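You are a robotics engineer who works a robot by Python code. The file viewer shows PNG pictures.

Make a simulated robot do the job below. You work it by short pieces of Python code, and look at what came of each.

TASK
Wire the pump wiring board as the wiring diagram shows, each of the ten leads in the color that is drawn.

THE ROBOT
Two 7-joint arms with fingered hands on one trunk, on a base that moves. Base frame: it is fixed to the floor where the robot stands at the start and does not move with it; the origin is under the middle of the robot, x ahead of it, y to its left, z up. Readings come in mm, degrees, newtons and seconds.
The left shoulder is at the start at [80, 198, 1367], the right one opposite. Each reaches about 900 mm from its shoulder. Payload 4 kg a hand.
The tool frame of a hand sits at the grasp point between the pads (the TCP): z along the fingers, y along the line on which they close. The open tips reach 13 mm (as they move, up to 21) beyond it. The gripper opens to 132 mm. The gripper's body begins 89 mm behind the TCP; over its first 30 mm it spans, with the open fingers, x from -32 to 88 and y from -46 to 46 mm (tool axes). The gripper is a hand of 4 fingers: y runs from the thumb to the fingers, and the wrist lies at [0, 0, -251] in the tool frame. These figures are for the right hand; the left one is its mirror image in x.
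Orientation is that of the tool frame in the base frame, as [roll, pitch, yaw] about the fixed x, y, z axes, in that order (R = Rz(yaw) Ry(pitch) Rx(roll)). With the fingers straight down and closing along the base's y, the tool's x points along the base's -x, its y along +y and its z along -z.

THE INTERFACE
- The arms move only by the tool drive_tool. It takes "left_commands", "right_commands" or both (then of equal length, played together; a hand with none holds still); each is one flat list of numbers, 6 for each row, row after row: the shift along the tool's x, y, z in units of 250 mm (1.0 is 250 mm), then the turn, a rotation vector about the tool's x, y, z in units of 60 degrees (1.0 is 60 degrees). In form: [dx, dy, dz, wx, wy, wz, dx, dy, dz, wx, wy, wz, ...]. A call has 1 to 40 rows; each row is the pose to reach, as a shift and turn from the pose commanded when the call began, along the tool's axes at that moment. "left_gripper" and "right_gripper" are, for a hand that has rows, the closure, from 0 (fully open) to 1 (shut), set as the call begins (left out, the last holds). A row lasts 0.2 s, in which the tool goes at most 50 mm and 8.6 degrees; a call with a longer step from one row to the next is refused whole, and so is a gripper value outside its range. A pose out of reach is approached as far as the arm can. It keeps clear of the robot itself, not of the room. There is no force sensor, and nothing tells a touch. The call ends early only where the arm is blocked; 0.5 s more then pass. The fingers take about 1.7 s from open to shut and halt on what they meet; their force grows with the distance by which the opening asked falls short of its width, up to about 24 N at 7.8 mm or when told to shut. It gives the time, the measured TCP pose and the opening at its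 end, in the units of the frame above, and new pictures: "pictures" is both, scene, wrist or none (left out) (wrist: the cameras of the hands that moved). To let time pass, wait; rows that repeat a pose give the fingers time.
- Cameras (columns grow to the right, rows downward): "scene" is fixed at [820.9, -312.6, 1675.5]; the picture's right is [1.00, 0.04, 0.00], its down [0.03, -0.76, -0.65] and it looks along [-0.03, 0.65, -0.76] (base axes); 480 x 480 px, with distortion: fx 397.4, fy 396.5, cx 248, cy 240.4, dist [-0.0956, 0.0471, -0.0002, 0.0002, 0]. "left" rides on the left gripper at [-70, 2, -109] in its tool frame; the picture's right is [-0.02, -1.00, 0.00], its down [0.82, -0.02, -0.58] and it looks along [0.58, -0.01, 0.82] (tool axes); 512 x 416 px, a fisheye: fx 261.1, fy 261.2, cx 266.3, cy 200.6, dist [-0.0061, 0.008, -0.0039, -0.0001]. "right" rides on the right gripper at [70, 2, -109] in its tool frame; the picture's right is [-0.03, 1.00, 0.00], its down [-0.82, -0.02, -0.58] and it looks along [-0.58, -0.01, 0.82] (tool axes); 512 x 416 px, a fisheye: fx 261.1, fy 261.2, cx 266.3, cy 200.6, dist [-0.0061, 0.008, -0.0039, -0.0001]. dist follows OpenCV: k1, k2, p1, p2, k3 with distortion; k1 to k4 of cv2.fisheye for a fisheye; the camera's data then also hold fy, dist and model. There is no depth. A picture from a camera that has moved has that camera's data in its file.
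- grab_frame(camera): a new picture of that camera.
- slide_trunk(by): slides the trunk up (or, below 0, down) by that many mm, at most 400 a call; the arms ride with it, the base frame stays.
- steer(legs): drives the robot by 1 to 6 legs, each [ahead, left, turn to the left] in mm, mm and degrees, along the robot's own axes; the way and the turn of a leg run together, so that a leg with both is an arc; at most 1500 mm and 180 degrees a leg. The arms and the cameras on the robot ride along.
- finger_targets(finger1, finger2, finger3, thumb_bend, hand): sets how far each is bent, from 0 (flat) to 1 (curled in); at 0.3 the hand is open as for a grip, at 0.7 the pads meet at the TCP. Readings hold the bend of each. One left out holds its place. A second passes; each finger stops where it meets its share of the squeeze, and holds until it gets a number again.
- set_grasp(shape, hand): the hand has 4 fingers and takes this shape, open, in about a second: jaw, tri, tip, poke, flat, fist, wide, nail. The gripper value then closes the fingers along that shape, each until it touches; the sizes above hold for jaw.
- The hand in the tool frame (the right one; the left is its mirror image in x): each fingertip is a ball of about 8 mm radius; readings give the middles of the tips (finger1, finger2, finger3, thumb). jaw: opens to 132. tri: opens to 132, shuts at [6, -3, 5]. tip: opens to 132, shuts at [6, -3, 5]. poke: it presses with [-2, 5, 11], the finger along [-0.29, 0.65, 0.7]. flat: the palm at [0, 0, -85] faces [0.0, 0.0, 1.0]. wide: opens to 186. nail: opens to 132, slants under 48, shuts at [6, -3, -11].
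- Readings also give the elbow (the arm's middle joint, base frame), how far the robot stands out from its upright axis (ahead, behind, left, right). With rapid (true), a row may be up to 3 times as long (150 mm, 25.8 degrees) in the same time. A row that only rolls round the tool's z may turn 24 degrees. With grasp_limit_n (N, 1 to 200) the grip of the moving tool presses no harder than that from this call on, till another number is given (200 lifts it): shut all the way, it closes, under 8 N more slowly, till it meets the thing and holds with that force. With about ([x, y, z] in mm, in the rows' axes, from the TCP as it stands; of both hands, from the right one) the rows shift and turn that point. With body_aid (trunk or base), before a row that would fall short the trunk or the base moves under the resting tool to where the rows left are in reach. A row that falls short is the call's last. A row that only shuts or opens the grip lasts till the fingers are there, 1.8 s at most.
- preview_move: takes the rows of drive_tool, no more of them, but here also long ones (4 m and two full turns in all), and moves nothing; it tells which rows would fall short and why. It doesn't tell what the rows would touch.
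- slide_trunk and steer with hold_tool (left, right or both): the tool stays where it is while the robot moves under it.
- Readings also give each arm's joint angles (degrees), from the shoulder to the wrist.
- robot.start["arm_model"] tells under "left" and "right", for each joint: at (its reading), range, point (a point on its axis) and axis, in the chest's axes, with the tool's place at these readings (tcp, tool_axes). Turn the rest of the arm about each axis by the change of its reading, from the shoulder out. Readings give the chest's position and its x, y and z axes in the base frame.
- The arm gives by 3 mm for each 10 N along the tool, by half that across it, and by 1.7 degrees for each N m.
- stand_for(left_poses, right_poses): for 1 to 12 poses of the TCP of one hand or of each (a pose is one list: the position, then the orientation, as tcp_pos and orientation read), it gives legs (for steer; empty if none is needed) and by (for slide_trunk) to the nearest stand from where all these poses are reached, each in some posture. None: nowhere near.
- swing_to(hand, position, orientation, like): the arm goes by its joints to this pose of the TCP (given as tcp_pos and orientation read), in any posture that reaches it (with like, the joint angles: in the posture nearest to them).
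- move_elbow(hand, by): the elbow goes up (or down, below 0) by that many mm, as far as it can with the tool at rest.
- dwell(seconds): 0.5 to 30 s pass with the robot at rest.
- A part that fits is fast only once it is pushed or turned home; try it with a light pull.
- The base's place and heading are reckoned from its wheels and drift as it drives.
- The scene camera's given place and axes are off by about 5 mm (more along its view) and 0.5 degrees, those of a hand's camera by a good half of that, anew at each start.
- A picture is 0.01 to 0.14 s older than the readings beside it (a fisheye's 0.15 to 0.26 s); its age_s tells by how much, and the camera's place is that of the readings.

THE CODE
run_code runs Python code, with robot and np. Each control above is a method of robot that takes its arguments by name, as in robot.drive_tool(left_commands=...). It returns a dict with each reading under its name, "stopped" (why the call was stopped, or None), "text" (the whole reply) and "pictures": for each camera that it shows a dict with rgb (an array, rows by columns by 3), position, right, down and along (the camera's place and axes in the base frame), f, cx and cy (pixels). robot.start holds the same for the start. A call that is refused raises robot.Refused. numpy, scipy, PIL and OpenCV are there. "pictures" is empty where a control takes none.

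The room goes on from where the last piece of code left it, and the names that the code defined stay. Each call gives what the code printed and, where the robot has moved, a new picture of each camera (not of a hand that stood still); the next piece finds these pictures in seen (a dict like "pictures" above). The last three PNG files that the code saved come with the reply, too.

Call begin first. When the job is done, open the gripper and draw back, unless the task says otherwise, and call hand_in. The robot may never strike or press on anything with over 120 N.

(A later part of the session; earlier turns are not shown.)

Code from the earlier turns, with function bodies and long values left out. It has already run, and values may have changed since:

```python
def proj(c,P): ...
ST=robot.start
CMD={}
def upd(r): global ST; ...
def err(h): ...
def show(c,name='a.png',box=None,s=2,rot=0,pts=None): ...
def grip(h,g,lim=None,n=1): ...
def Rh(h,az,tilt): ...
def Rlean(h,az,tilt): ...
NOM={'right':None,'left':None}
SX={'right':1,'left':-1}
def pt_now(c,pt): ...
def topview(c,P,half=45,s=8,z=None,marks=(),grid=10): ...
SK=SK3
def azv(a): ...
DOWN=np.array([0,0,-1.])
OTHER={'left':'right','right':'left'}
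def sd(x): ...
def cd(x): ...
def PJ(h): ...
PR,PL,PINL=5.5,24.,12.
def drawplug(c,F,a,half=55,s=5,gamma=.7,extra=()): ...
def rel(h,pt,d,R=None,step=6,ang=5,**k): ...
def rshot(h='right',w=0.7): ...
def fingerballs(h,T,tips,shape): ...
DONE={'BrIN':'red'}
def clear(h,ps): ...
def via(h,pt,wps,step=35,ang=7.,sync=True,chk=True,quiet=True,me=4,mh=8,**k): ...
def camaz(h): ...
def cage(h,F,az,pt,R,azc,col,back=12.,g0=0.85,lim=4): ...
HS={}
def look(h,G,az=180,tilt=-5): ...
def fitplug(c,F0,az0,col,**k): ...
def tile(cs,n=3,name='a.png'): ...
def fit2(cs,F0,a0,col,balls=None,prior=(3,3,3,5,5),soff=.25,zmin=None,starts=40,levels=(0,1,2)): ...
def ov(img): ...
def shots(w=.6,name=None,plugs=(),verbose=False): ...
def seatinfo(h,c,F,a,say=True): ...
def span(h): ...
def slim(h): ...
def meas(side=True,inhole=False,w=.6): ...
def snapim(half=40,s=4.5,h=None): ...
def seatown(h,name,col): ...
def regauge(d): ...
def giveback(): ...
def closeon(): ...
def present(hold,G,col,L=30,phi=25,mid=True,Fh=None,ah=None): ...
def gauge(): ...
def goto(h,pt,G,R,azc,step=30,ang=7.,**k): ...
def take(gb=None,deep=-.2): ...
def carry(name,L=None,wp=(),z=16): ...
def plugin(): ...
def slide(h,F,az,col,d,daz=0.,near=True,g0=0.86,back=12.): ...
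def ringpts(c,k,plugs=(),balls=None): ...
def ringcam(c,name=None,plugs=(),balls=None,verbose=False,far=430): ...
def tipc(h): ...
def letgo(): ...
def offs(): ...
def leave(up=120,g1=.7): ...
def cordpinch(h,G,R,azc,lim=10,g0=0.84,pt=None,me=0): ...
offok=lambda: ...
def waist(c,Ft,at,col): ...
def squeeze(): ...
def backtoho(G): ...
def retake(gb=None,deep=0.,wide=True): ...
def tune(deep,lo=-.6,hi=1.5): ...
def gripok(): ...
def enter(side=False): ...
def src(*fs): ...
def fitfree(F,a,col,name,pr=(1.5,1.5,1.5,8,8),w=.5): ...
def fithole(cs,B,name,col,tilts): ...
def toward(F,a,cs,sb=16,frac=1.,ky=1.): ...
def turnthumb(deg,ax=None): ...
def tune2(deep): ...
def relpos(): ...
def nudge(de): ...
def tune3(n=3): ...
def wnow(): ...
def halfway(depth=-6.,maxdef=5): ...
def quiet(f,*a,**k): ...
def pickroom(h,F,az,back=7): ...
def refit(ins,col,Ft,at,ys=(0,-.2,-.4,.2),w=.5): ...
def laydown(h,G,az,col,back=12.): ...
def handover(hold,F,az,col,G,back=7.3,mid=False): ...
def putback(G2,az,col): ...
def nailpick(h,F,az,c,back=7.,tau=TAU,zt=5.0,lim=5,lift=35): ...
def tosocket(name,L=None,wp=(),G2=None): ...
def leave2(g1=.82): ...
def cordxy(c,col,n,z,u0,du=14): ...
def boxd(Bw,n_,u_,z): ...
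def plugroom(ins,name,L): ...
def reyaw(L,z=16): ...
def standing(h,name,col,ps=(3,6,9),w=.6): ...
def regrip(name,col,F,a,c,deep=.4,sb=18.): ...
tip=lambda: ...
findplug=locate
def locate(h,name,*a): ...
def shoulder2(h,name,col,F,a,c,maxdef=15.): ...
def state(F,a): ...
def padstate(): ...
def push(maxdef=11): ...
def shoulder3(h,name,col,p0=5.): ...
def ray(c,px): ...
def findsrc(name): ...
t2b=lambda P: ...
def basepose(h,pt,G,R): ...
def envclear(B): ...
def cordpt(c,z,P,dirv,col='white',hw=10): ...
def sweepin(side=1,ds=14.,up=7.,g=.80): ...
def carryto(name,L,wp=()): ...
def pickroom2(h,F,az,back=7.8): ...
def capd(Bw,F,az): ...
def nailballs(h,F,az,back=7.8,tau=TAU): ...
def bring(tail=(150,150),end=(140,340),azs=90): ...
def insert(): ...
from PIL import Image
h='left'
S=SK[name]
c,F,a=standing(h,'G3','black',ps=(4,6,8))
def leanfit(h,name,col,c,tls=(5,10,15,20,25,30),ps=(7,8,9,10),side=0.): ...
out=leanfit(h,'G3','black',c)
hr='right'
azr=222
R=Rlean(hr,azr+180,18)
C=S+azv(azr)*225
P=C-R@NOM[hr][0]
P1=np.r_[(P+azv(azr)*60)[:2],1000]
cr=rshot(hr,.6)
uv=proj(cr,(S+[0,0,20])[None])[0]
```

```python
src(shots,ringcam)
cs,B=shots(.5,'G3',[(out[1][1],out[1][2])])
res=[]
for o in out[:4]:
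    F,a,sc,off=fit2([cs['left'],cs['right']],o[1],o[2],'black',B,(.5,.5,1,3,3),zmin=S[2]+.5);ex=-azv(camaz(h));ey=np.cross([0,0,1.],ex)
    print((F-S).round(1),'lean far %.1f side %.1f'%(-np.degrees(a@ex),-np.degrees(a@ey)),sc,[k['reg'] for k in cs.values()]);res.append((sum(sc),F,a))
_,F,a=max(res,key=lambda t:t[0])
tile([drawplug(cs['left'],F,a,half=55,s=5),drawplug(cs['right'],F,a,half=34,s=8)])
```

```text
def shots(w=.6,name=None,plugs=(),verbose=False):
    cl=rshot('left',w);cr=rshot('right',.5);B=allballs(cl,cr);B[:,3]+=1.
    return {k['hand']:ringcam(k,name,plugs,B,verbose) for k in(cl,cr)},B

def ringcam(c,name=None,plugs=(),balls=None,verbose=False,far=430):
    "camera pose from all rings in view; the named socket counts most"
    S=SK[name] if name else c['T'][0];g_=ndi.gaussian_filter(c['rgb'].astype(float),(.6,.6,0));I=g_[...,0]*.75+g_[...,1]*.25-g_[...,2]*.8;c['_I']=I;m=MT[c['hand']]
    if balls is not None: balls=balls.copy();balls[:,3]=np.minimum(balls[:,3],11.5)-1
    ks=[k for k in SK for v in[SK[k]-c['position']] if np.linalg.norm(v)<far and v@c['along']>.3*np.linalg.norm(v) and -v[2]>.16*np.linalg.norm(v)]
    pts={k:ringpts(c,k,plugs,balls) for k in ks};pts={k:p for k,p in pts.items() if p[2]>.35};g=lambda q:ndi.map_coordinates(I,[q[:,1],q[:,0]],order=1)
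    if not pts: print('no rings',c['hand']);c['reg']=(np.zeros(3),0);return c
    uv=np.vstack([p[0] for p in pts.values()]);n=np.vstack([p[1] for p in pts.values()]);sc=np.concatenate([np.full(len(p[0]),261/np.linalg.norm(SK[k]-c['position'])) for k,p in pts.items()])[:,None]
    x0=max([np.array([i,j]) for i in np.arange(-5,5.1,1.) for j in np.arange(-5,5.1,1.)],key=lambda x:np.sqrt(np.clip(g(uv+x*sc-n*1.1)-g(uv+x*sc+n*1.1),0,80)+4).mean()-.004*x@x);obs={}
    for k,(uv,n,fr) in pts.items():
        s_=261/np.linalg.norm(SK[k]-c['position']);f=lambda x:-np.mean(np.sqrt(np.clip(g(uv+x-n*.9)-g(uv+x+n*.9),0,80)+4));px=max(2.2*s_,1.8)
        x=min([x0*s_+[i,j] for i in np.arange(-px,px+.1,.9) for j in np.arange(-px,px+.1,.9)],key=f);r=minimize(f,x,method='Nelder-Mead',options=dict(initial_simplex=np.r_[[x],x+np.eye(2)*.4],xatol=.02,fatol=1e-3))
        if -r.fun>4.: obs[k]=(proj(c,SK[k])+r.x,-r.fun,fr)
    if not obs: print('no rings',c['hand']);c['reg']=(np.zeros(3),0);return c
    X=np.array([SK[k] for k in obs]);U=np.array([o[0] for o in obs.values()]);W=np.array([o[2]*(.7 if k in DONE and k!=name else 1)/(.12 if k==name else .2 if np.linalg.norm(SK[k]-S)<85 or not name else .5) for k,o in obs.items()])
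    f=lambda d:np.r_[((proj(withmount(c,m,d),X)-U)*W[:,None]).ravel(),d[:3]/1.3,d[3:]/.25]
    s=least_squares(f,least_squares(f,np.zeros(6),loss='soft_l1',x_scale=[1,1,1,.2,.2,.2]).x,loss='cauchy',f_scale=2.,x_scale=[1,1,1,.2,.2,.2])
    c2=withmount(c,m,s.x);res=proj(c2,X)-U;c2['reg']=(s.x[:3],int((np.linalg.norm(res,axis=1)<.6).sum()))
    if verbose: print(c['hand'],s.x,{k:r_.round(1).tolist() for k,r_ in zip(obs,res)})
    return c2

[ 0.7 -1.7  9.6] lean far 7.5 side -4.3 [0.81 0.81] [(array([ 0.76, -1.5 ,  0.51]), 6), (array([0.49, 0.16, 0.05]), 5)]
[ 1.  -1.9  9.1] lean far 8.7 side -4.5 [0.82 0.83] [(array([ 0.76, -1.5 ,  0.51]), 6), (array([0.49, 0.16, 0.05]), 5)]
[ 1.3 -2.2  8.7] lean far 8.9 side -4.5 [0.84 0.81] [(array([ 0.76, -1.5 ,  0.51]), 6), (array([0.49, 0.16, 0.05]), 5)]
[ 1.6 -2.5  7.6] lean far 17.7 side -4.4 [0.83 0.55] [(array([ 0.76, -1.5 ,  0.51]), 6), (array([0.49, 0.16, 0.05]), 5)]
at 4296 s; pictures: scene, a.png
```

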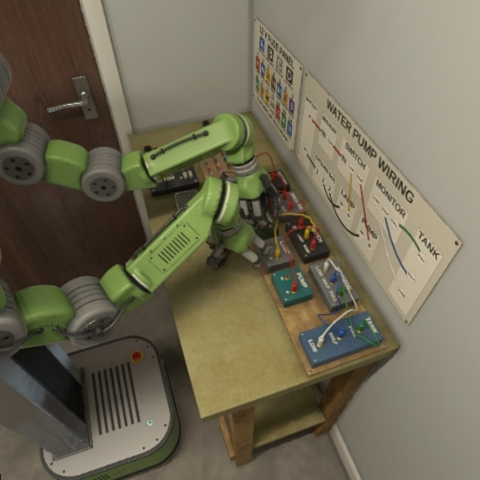

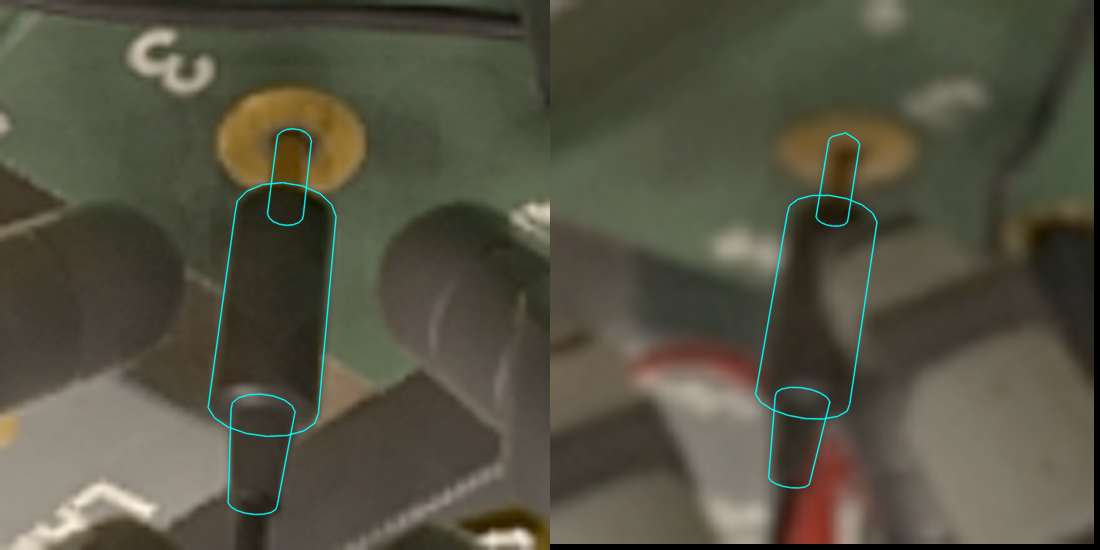

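```python
def centre_on(name,F,a,c,deep=.5,sb=18.5):
    ins=HS['ins'];pt=PJ(ins)+np.array([SX[ins]*deep,0,0]);G=F-a*sb
    for it in range(5):
        e=G-pt_now(c,pt)
        if it and np.linalg.norm(e[:2])<.5 and abs(e[2])<1.2: break
        rel(ins,pt,e*(.9 if it==0 else .65),step=2.5);c=ringcam(rshot(ins,.5),name,[(F,a)])
    print('left over',(G-pt_now(c,pt)).round(1));return c
F3,a3=F,a
c=centre_on('G3',F,a,cs['left'])
cs,B=shots(.5,'G3',[(F,a)])
F,a,sc,off=fit2([cs['left'],cs['right']],F,a,'black',B,(.5,.5,1,3,3),zmin=S[2]+.5)
print((F-S).round(1),'lean far %.1f side %.1f'%(-np.degrees(a@ex),-np.degrees(a@ey)),sc);seatinfo(h,cs['left'],F,a)
tile([drawplug(cs['left'],F,a,half=55,s=5,extra=[pt_now(cs['left'],PJ(h))]),drawplug(cs['right'],F,a,half=34,s=8,extra=[pt_now(cs['left'],PJ(h))])])
```

```text
left over [ 0.6 -0.3  0.2]
[ 1.  -2.   9.1] lean far 8.8 side -4.3 [0.84 0.91]
span 33.2 offset -0.2 from front 18.3 axis [-0.51 -0.07  0.86]
at 4303 s; pictures: scene, left, a.png
```

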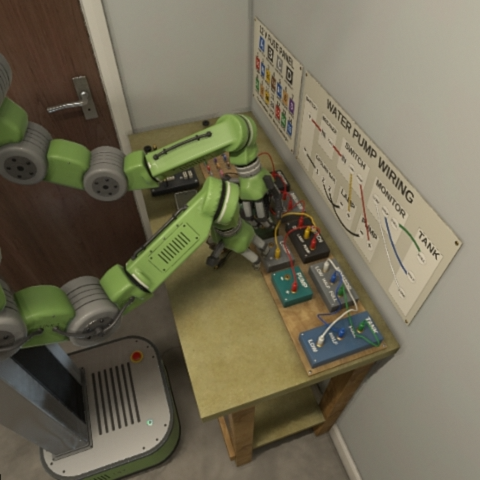

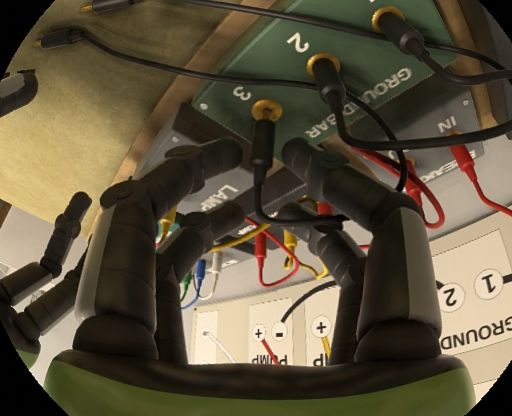

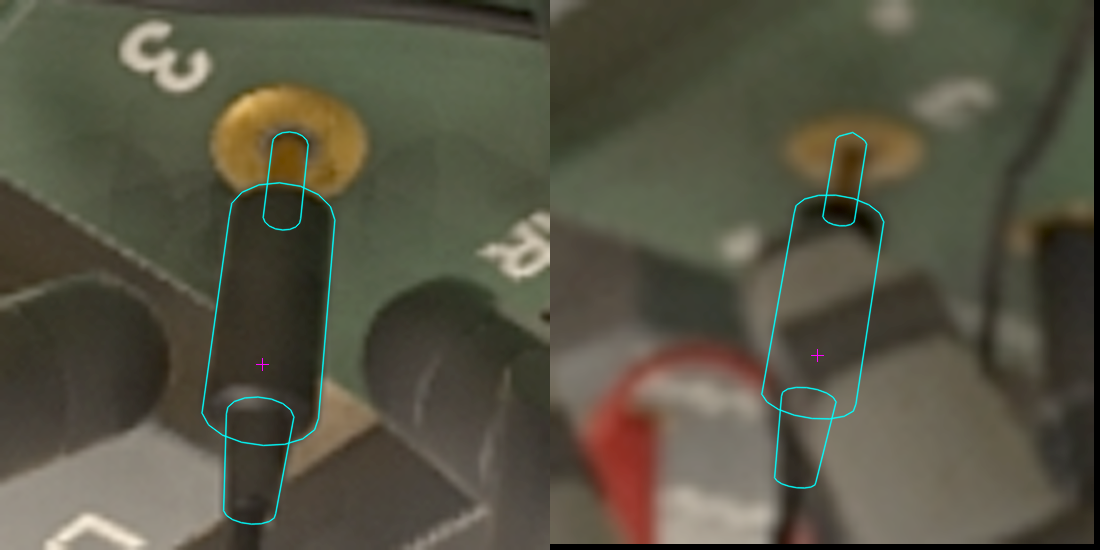

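```python
rel(h,PJ(h),ex*.8,step=1);c=ringcam(rshot(h,.5),'G3',[(F,a)]);Fi,ai=seatinfo(h,c,F,a);HS.update(Fi=Fi,ai=ai,name='G3',col='black')
grip(h,1.0,lim=6);grip(h,1.0);grip(h,1.0,lim=12,n=2);meas(False,True,.5);c=HS['c']
tile([snapim(50,5),np.array(show(c,None,(216,95,316,215),5))])
```

```text
span 33.2 offset 0.9 from front 18.7 axis [-0.51 -0.07  0.86]
 tip [-0.   0.2 -2.1]  tilt [-2.8 10.6] err [-1.3 -0.3 -1.8] fit 0.80 n [4] span 21.0 offset 0.9 from front 18.2 axis [-0.52 -0.08  0.85]
at 4307 s; pictures: scene, left, a.png
```

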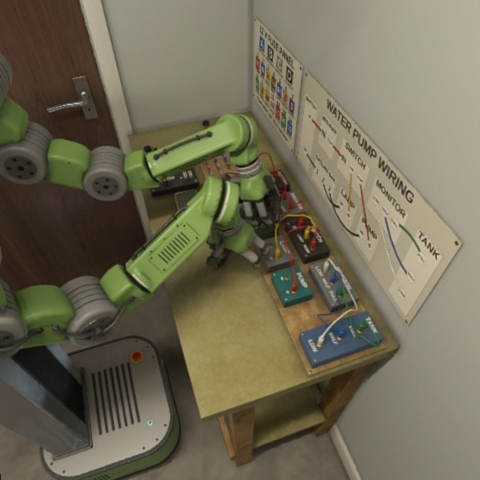

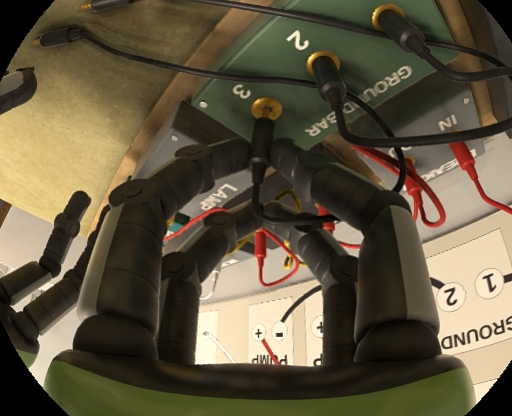

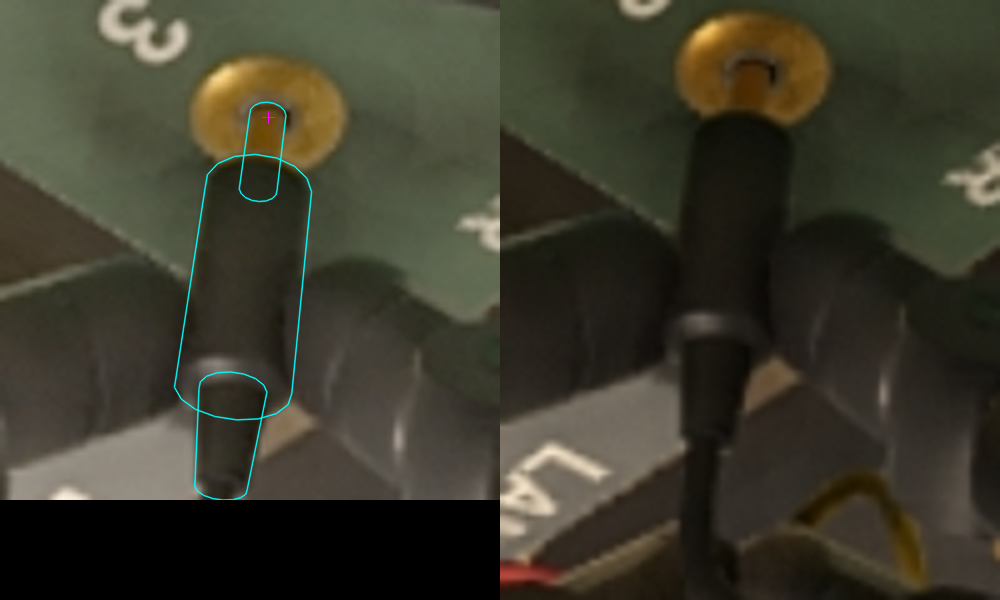

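```python
def stretch(c,box=(236,125,296,195),s=10,lo=15,hi=80,n=3):
    ims=[c['rgb'].astype(float)]+[rshot(c['hand'],.5)['rgb'].astype(float) for _ in range(n-1)]
    im=np.mean(ims,0)[box[1]:box[3],box[0]:box[2]]
    im=np.clip((im-lo)/(hi-lo),0,1)**.8*255
    return np.array(Image.fromarray(im.astype(np.uint8)).resize(((box[2]-box[0])*s,(box[3]-box[1])*s),Image.BICUBIC))
c=rshot(h,.5);tile([stretch(c)]);print(span(h),ST['left_fingertips'],waist(c,HS['Fi'],HS['ai'],'black'))
```

```text
21.0 [[-18.0, 10.6, 4.8], [18.1, 4.1, 6.2], [17.8, -5.4, 5.5], [-18.5, -10.4, 3.9]] (np.float64(0.36), np.float64(-5.0))
at 4308 s; pictures: scene, a.png
```

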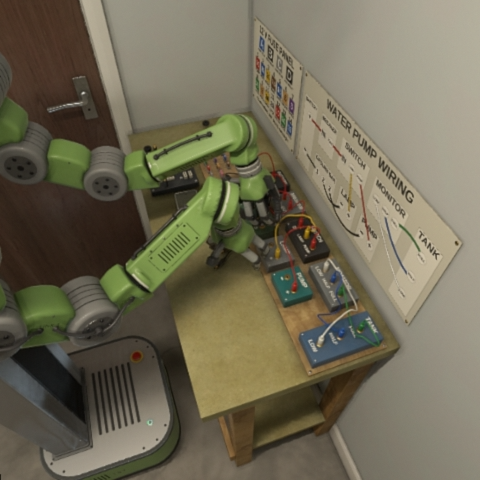

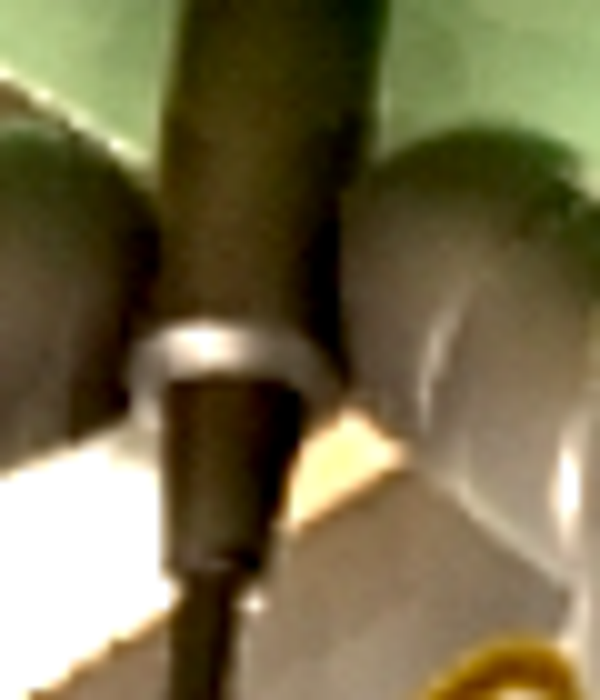

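```python
def two(name,F,a,say=True):
    S=SK[name];h=HS['ins'];cs,B=shots(.5,name,[(F,a)]);ex=-azv(camaz(h));ey=np.cross([0,0,1.],ex)
    F,a,sc,off=fit2([cs[h],cs[OTHER[h]]],F,a,HS['col'],B,(.7,.7,1.2,3,3),zmin=S[2]+.3)
    print((F-S).round(1),'lean far %.1f side %.1f'%(-np.degrees(a@ex),-np.degrees(a@ey)),sc,'pinch',(pt_now(cs[h],PJ(h))-S).round(1),'err',err(h)[0].round(1),end=' ');Fi,ai=seatinfo(h,cs[h],F,a);HS.update(Fi=Fi,ai=ai,c=cs[h],cs=cs,F=F,a=a,d=F+a*PINL-S)
    return cs,F,a
cs,F,a=two('G3',HS['F'],HS['a'])
for it in range(3):
    Q=F-a*18.2;e=np.r_[(S-Q)[:2]*.6,-.6];rel(h,PJ(h),e,step=1.,tol=20)
    Q2=Q+e;a0=(S-[0,0,1]-Q2);a0/=np.linalg.norm(a0);cs,F,a=two('G3',Q2+a0*18.2,a0)
    if span(h)<18: break
tile([drawplug(cs['left'],F,a,half=55,s=5),drawplug(cs['right'],F,a,half=34,s=8),stretch(cs['left'],s=7,n=1)],3)
```

```text
[ 0.5 -2.  10.1] lean far 10.0 side -5.1 [0.87 0.8 ] pinch [ 2.3 -5.9 27.4] err [-1.3 -0.3 -1.8] span 21.0 offset 1.0 from front 17.8 axis [-0.52 -0.08  0.85]
[ 0.4 -0.9 10. ] lean far 6.3 side -1.6 [0.83 0.79] pinch [ 2.2 -3.  27.3] err [-0.  -0.5 -1.1] span 21.7 offset 0.9 from front 17.4 axis [-0.47 -0.02  0.88]
[-0.2 -0.3  9.5] lean far 3.0 side -0.7 [0.83 0.77] pinch [ 0.7 -1.2 26.8] err [-1.3 -1.3 -2.1] span 21.7 offset 0.4 from front 17.4 axis [-0.42 -0.01  0.91]
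[-0.2 -0.3  9.5] lean far 2.9 side -0.7 [0.84 0.76] pinch [ 0.7 -1.2 26.8] err [-1.1 -2.  -1.6] span 21.7 offset 0.4 from front 17.4 axis [-0.42 -0.    0.91]
at 4315 s; pictures: scene, left, a.png
```

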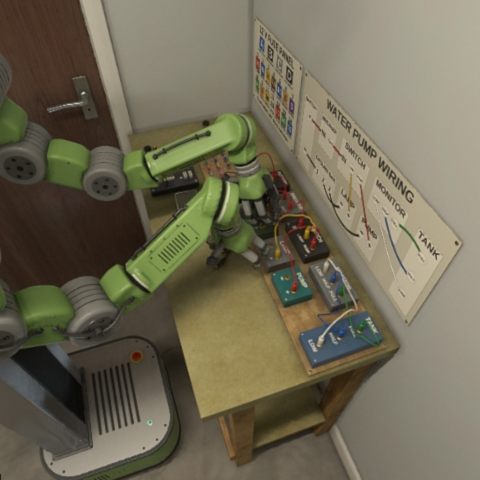

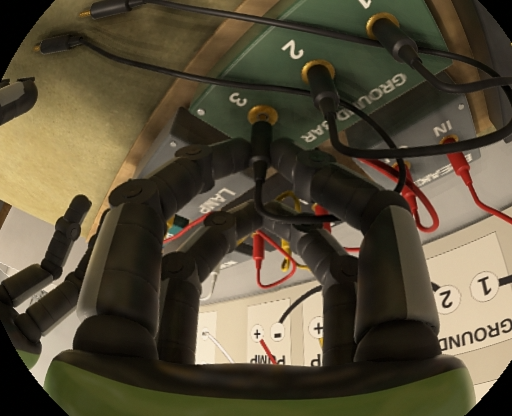

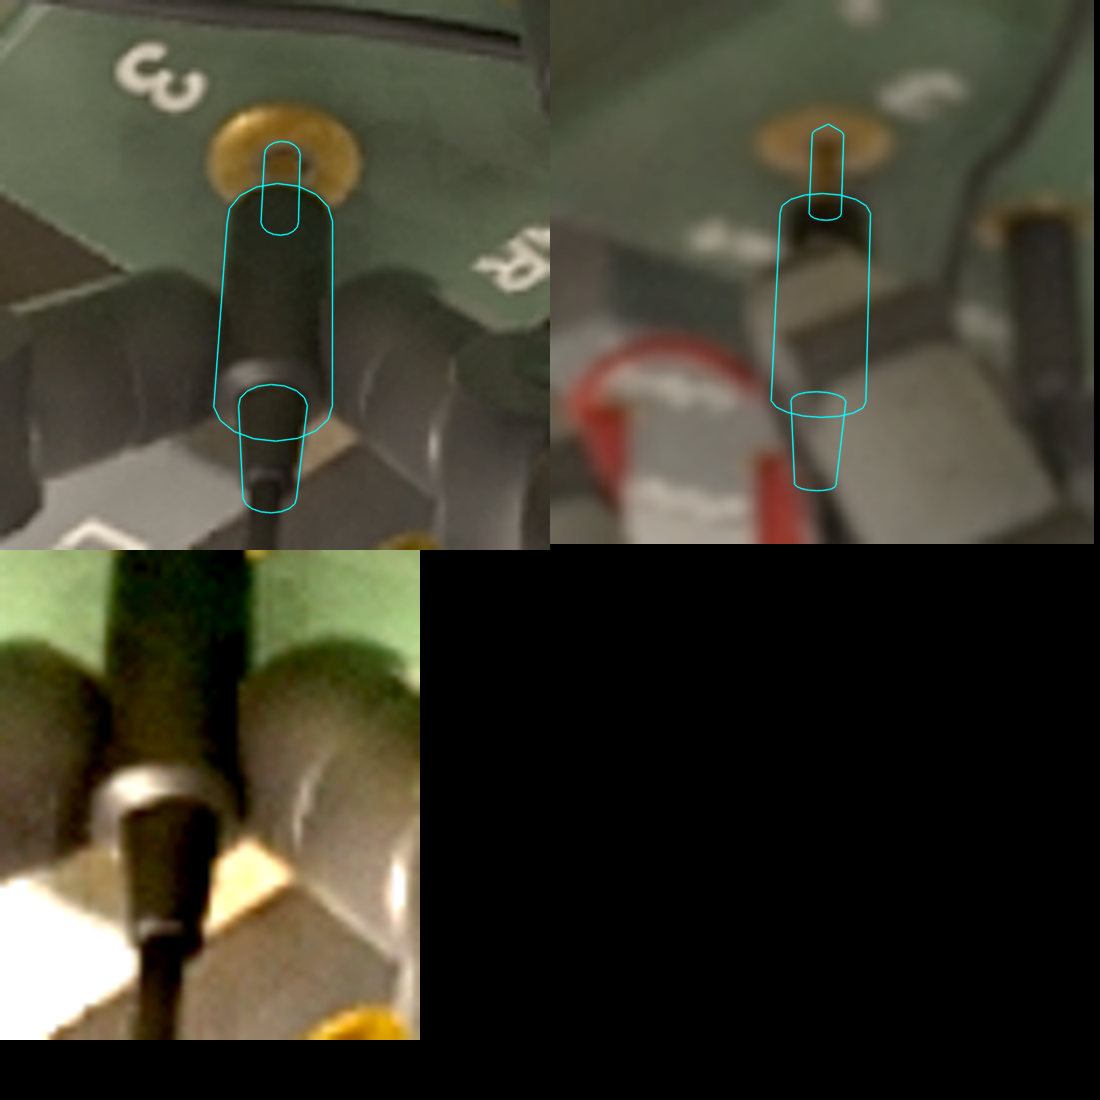

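```python
for it in range(4):
    Q=pt_now(cs[h],PJ(h));e=np.r_[(S-Q)[:2]*.4,-2.];rel(h,PJ(h),e,step=1.,tol=20)
    cs,F,a=two('G3',F+[0,0,-1.5],a)
    if span(h)<18.5 or (F-S)[2]<5.5 or err(h)[0][2]>3: break
tile([drawplug(cs['left'],F,a,half=55,s=5),drawplug(cs['right'],F,a,half=34,s=8),stretch(cs['left'],s=7,n=1)],3)
```

```text
[-0.2  0.2  8.6] lean far 2.8 side 0.0 [0.84 0.73] pinch [ 0.5 -0.1 25.7] err [-0.4 -0.4  0.4] span 21.7 offset -0.2 from front 17.1 axis [-0.42  0.01  0.91]
[0.  0.2 8. ] lean far 1.4 side 0.9 [0.82 0.7 ] pinch [ 0.7 -0.  24.9] err [ 0.  -1.7  1.3] span 21.7 offset 0.3 from front 16.9 axis [-0.39  0.02  0.92]
[ 0.  -0.   6.6] lean far -1.3 side -0.4 [0.89 0.77] pinch [ 0.8 -0.8 23.2] err [ 0.  -0.6  2.3] span 21.7 offset 1.5 from front 16.6 axis [-0.35  0.    0.94]
[0.  0.2 6.2] lean far -3.4 side -0.3 [0.89 0.82] pinch [ 0.7 -0.4 22.2] err [ 0.1 -1.8  3.2] span 21.7 offset 1.9 from front 16.0 axis [-0.32  0.    0.95]
at 4322 s; pictures: scene, left, a.png
```

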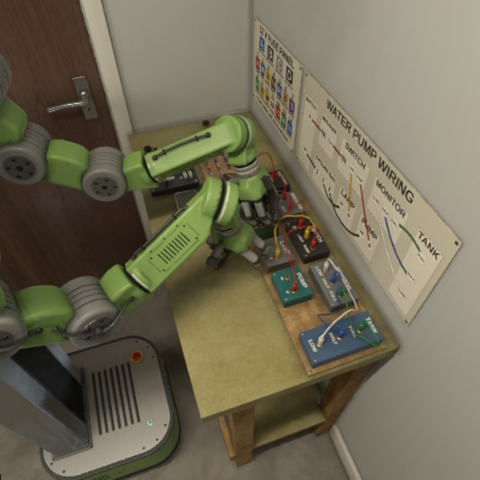

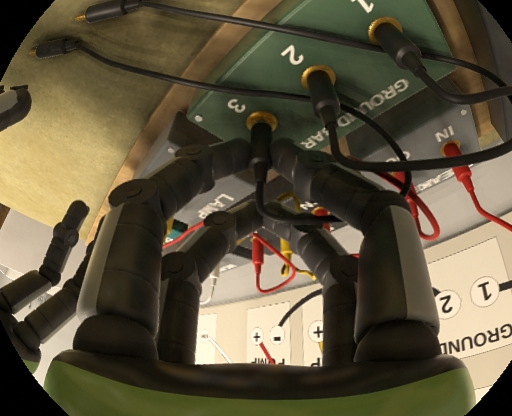

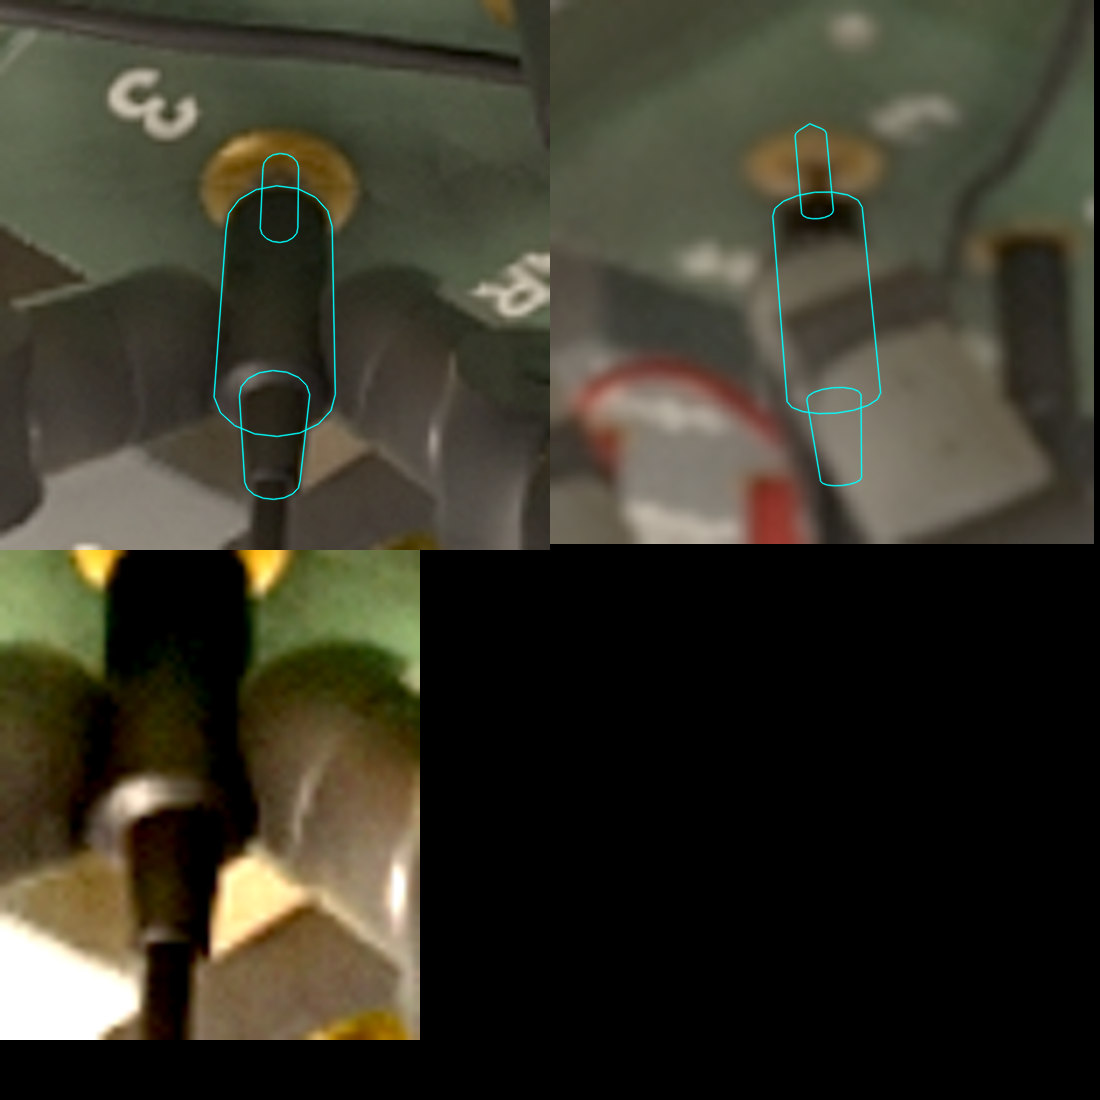

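```python
rel(h,PJ(h),[0,0,2.5],step=1.5,tol=20);grip(h,.87,lim=200);cs,F,a=two('G3',F,DOWN)
c=centre_on('G3',F,a,cs['left'],deep=.3,sb=18.5);cs,F,a=two('G3',F,a)
grip(h,1.0,lim=6);grip(h,1.0);grip(h,1.0,lim=12,n=2);cs,F,a=two('G3',F,a)
tile([drawplug(cs['left'],F,a,half=55,s=5),drawplug(cs['right'],F,a,half=34,s=8),stretch(cs['left'],s=7,n=1)],3)
```

```text
[-0.   0.1  5.3] lean far -2.7 side 0.3 [0.89 0.73] pinch [-0.6  0.7 20.5] err [ 0.4 -0.1 -2.3] span 32.3 offset -0.1 from front 15.2 axis [-0.33  0.01  0.94]
left over [-0.7 -0.5  0.1]
[-0.1  0.2  5.7] lean far -1.8 side 0.5 [0.88 0.81] pinch [ 0.4  1.2 23.9] err [-0.4 -0.2 -2.2] span 32.3 offset 0.1 from front 18.2 axis [-0.34  0.01  0.94]
[ 0.  -0.2  6.4] lean far -3.9 side -0.6 [1.   0.81] pinch [ 0.8  1.  23.9] err [-0.5  0.4 -0.8] span 20.6 offset 0.9 from front 17.5 axis [-0.31 -0.    0.95]
at 4343 s; pictures: scene, a.png
```

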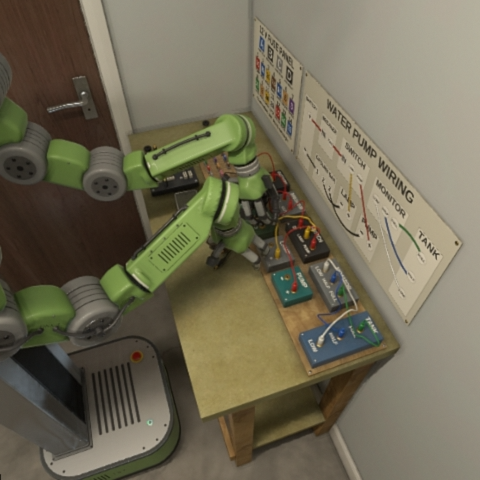

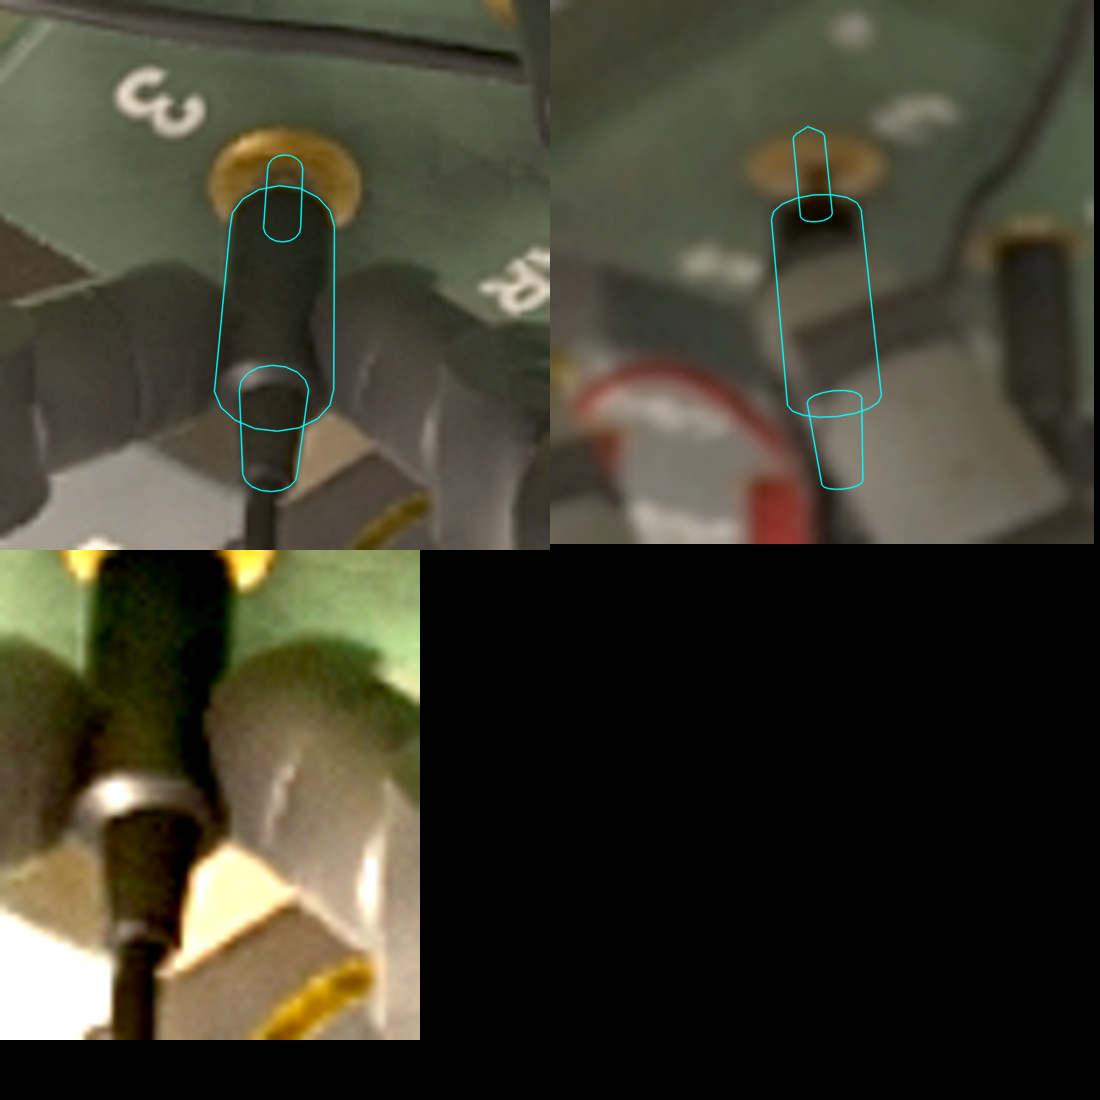

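```python
grip(h,1.0,lim=24,n=2);meas(False,True,.5);ims=push();tile(ims,4);print(HS['proud'])
```

```text
tip [ 0.3 -0.2 -5.3]  tilt [ 2.6 -1.3] err [-0.5  0.2 -1. ] fit 0.78 n [5] span 19.8 offset 0.9 from front 17.1 axis [-0.33 -0.01  0.95]
 tip [ 0.3 -0.1 -5.6]  tilt [2.  0.9] err [ 0.3 -0.4  0.1] fit 0.80 n [6] span 19.3 offset 1.0 from front 16.6 axis [-0.36 -0.03  0.93]
 tip [ 0.2 -0.1 -5.5]  tilt [1.2 0.7] err [ 0.3 -0.3  2.5] fit 0.79 n [6] span 19.3 offset 1.1 from front 16.4 axis [-0.37 -0.02  0.93]
wiggle tip [ 0.2  0.1 -6. ]  tilt [-0.1  1.6] err [ 1.2 -1.7  3.6] fit 0.78 n [6] span 18.9 offset 1.2 from front 16.0 axis [-0.39 -0.01  0.92]
 tip [-0.   0.1 -6.5]  tilt [-0.4  0.8] err [ 1.2 -0.4  4.5] fit 0.79 n [6] span 20.1 offset 1.1 from front 15.9 axis [-0.39  0.01  0.92]
 tip [-0.  -0.  -7.5]  tilt [ 0.4 -0. ] err [ 0.5 -1.1  5.6] fit 0.80 n [6] span 20.1 offset 0.9 from front 15.7 axis [-0.37  0.    0.93]
 tip [  0.3  -0.2 -11.1]  tilt [ 0.4 -1.2] err [1.7 0.6 6.6] fit 0.73 n [5] span 20.1 offset 0.9 from front 15.8 axis [-0.35  0.02  0.94]
 tip [  0.1  -0.1 -12.2]  tilt [ 0.2 -0.6] err [ 1.5 -0.6  5.7] fit 0.70 n [5] span 20.1 offset 1.0 from front 15.9 axis [-0.36  0.01  0.93]
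G3 proud -0.3 tilt [-0.1 -0.1] [0.86] 8
-0.2935448961354723
at 4356 s; pictures: scene, left, a.png
```

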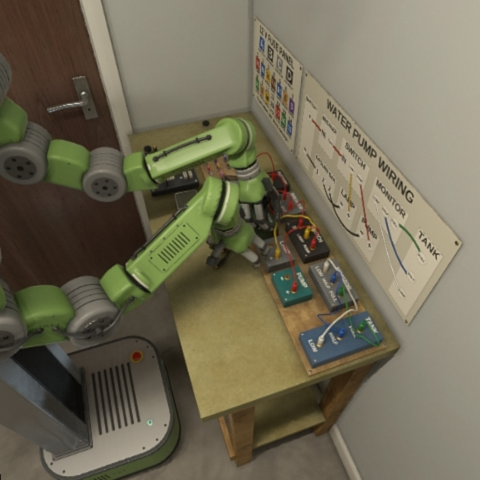

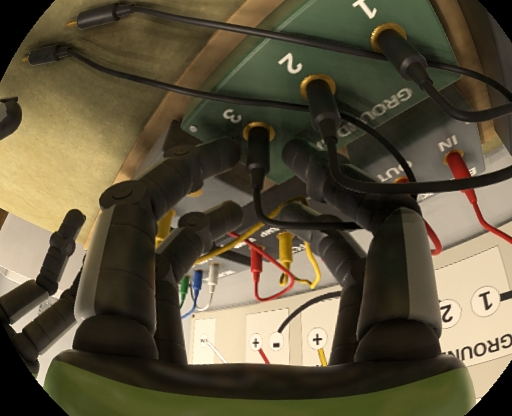

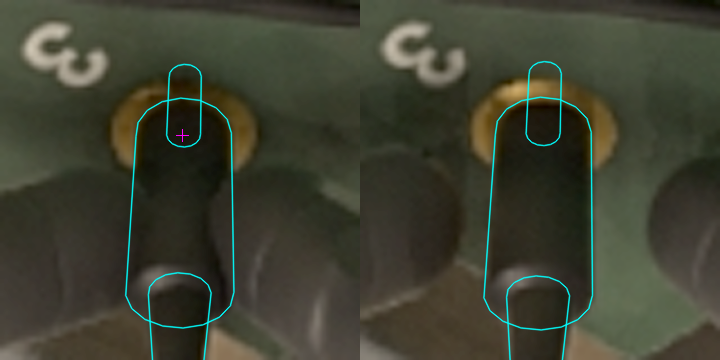

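```python
z=CMD[h][1][:,2];grip(h,.83,lim=200);rel(h,PJ(h),-z*25,step=6);c1=rshot(h,.5);rel(h,PJ(h),-z*25,step=6);grip(h,.72,lim=200);rel(h,PJ(h),-z*35,step=8);c2=rshot(h,.5)
tile([np.array(show(k,None,(0,0,512,416),1.3)) for k in(c1,c2)]);print(DONE)
```

```text
{'BrIN': 'red', 'B+': 'red', 'L+': 'yellow', 'SwL': 'yellow', 'BrOUT': 'red', 'SwIN': 'red', 'G1': 'black', 'B-': 'black', 'MFULL': 'green', 'TFULL': 'green', 'MHALF': 'blue', 'SwP': 'red', 'THALF': 'blue', 'TLOW': 'white', 'MLOW': 'white', 'P+': 'red', 'G2': 'black', 'G3': 'black'}
at 4363 s; pictures: scene, left, a.png
```

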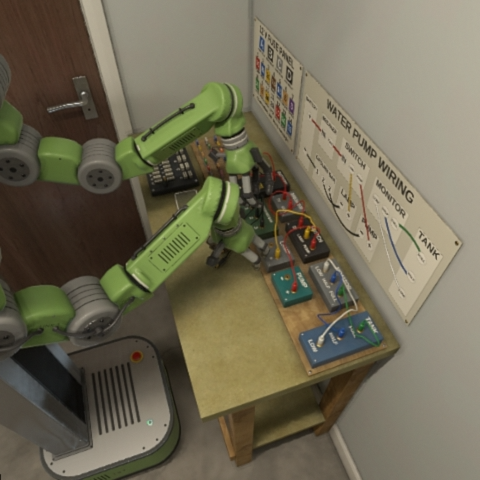

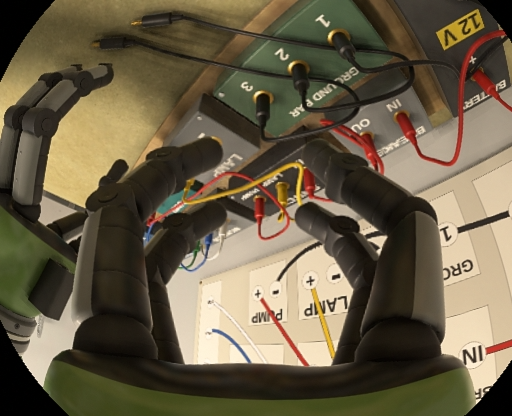

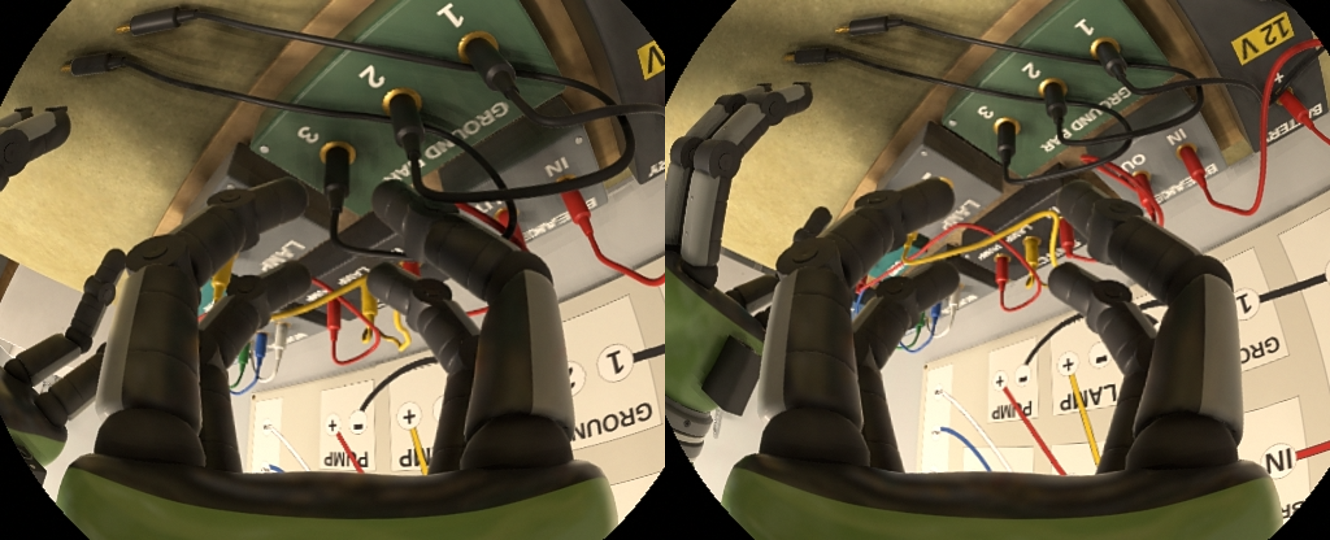

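```python
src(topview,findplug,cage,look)
rel('left',PJ('left'),[-20,20,50],step=15)
goto('left',PJ('left'),np.array([150,620,1060.]),Rh('left',220,-10),220)
rel('right',np.zeros(3),[0,0,50],step=15)
goto('right',PJ('right'),np.array([185,365,965.]),Rh('right',200,-20),200)
c=rshot('right',.6);tile([np.array(show(c,None,(0,0,512,416),2))])
```

```text
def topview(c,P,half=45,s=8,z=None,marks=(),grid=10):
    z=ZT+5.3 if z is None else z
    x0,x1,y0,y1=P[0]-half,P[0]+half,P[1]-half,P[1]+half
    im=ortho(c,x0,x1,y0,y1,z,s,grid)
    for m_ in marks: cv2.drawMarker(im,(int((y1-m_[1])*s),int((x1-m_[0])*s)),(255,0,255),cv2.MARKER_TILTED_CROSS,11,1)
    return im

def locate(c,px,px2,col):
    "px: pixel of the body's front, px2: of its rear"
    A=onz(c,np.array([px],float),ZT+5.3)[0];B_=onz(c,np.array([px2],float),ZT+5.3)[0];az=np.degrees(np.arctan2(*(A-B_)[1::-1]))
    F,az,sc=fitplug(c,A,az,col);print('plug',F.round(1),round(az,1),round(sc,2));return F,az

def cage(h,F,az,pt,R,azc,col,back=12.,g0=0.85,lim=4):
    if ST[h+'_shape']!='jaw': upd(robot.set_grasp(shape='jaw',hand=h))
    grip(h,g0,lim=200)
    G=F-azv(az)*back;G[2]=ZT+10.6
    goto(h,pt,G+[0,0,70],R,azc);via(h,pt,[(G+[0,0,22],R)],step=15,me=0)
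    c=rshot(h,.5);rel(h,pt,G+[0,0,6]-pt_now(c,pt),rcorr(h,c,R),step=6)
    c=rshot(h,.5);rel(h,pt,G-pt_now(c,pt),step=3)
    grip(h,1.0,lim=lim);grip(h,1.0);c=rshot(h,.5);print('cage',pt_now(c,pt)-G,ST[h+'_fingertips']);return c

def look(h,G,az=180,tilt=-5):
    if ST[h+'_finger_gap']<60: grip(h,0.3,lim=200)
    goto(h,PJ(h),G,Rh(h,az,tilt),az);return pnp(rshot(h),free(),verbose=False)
at 4371 s; pictures: scene, right, left, a.png
```

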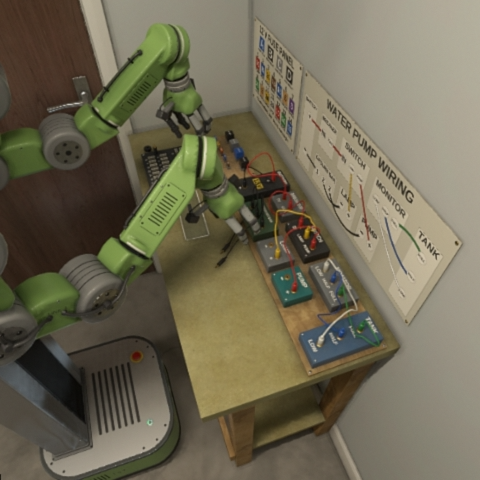

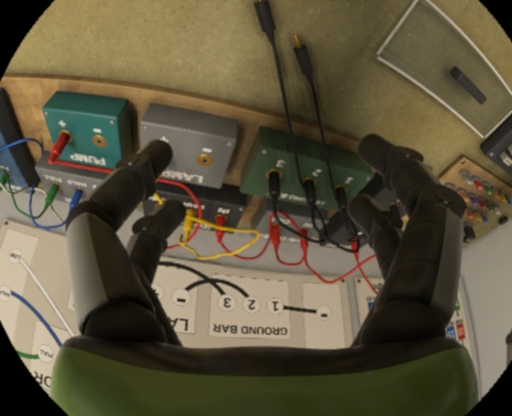

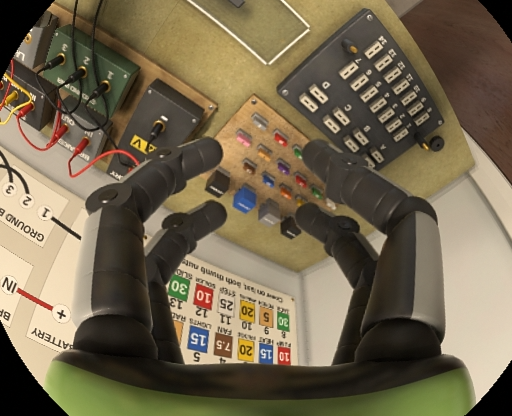

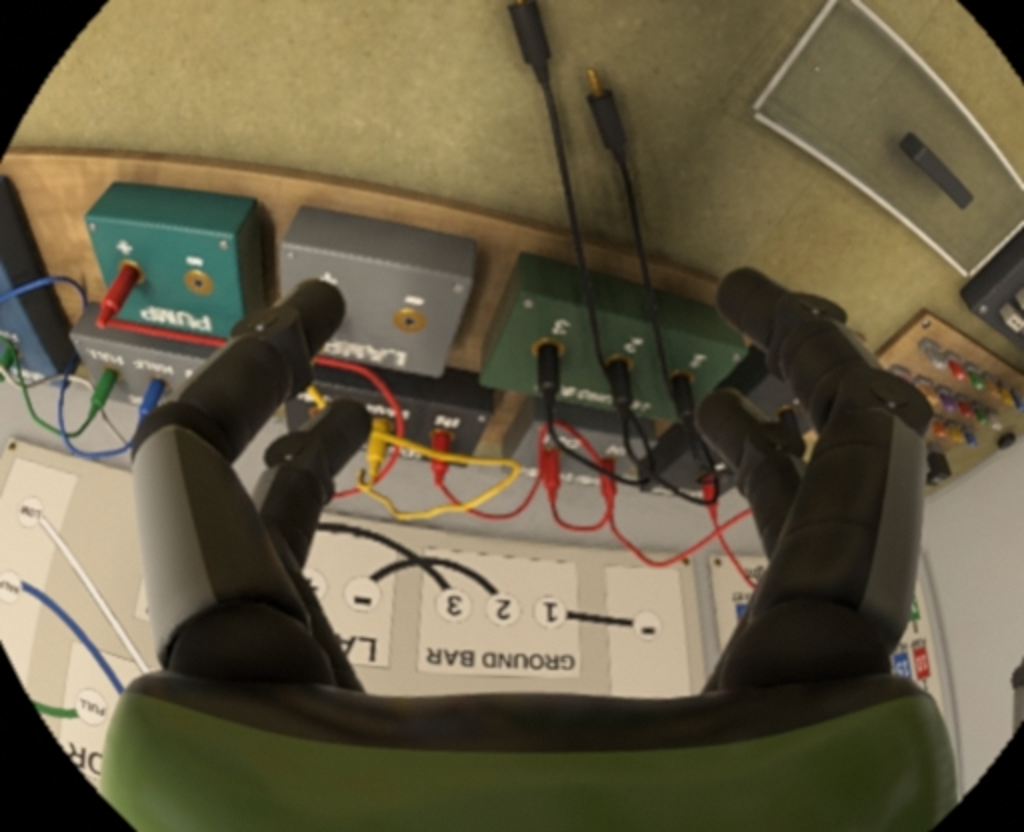

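```python
FA,azA=findplug(c,(299,47),(307,73),'black');FB,azB=findplug(c,(261,1),(269,30),'black')
goto('right',PJ('right'),np.array([150,360,955.]),Rh('right',200,-12),200)
c=rshot('right',.6);FA,azA,sa=fitplug(c,FA,azA,'black');FB,azB,sb_=fitplug(c,FB,azB,'black');print(FA,azA,sa,FB,azB,sb_)
tile([topview(c,np.array([190,380.]),half=110,s=4,marks=[FA,FB],grid=20),drawplug(c,FA,azv(azA),half=45,s=4),drawplug(c,FB,azv(azB),half=45,s=4)],3)
```

```text
plug [167.8 387.7 857.4] -140.4 0.82
plug [142.5 347.8 857.4] -146.0 0.73
[167.67 389.26 857.35] -139.75547631329295 0.8127619896668271 [142.09 349.26 857.35] -146.68033521872488 0.747503297815698
at 4373 s; pictures: scene, right
```

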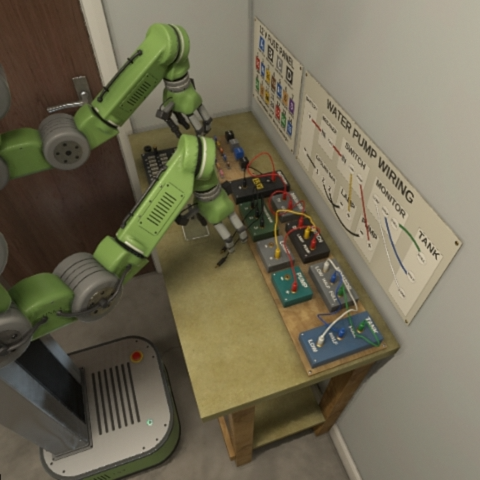

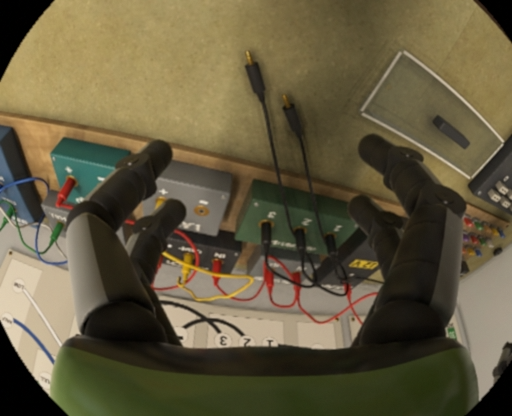

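```python
piv=np.array([284,432.]);Q=(FB-azv(azB)*12)[:2];r_=np.linalg.norm(Q-piv);t0=np.degrees(np.arctan2(*(Q-piv)[::-1]));print(r_,t0)
d=[piv+(r_+k*1.5)*azv(t0+k*7)[:2]-Q for k in(1,2,3)];print(d)
FB2,azB2=slide('right',FB,azB,'black',d,daz=20,near=True,g0=.86,back=11.)
c=rshot('right',.6);FB,azB,sb_=fitplug(c,FB2,azB2,'black');print(FB,azB,sb_)
tile([np.array(show(c,None,(0,0,512,416),1.5))])
```

```text
152.28872422574486 -149.99858827586525
[array([  9.07, -16.41]), array([ 20.18, -31.73]), array([ 33.22, -45.7 ])]
cage [-0.58  0.45  1.5 ] [[18.3, 9.6, 5.7], [-17.8, 6.7, 4.3], [-18.3, -4.6, 5.1], [18.1, -9.4, 4.8]]
[175.74 303.29 857.35] -126.76623949303905 0.8053461045886667
at 4392 s; pictures: scene, right, a.png
```

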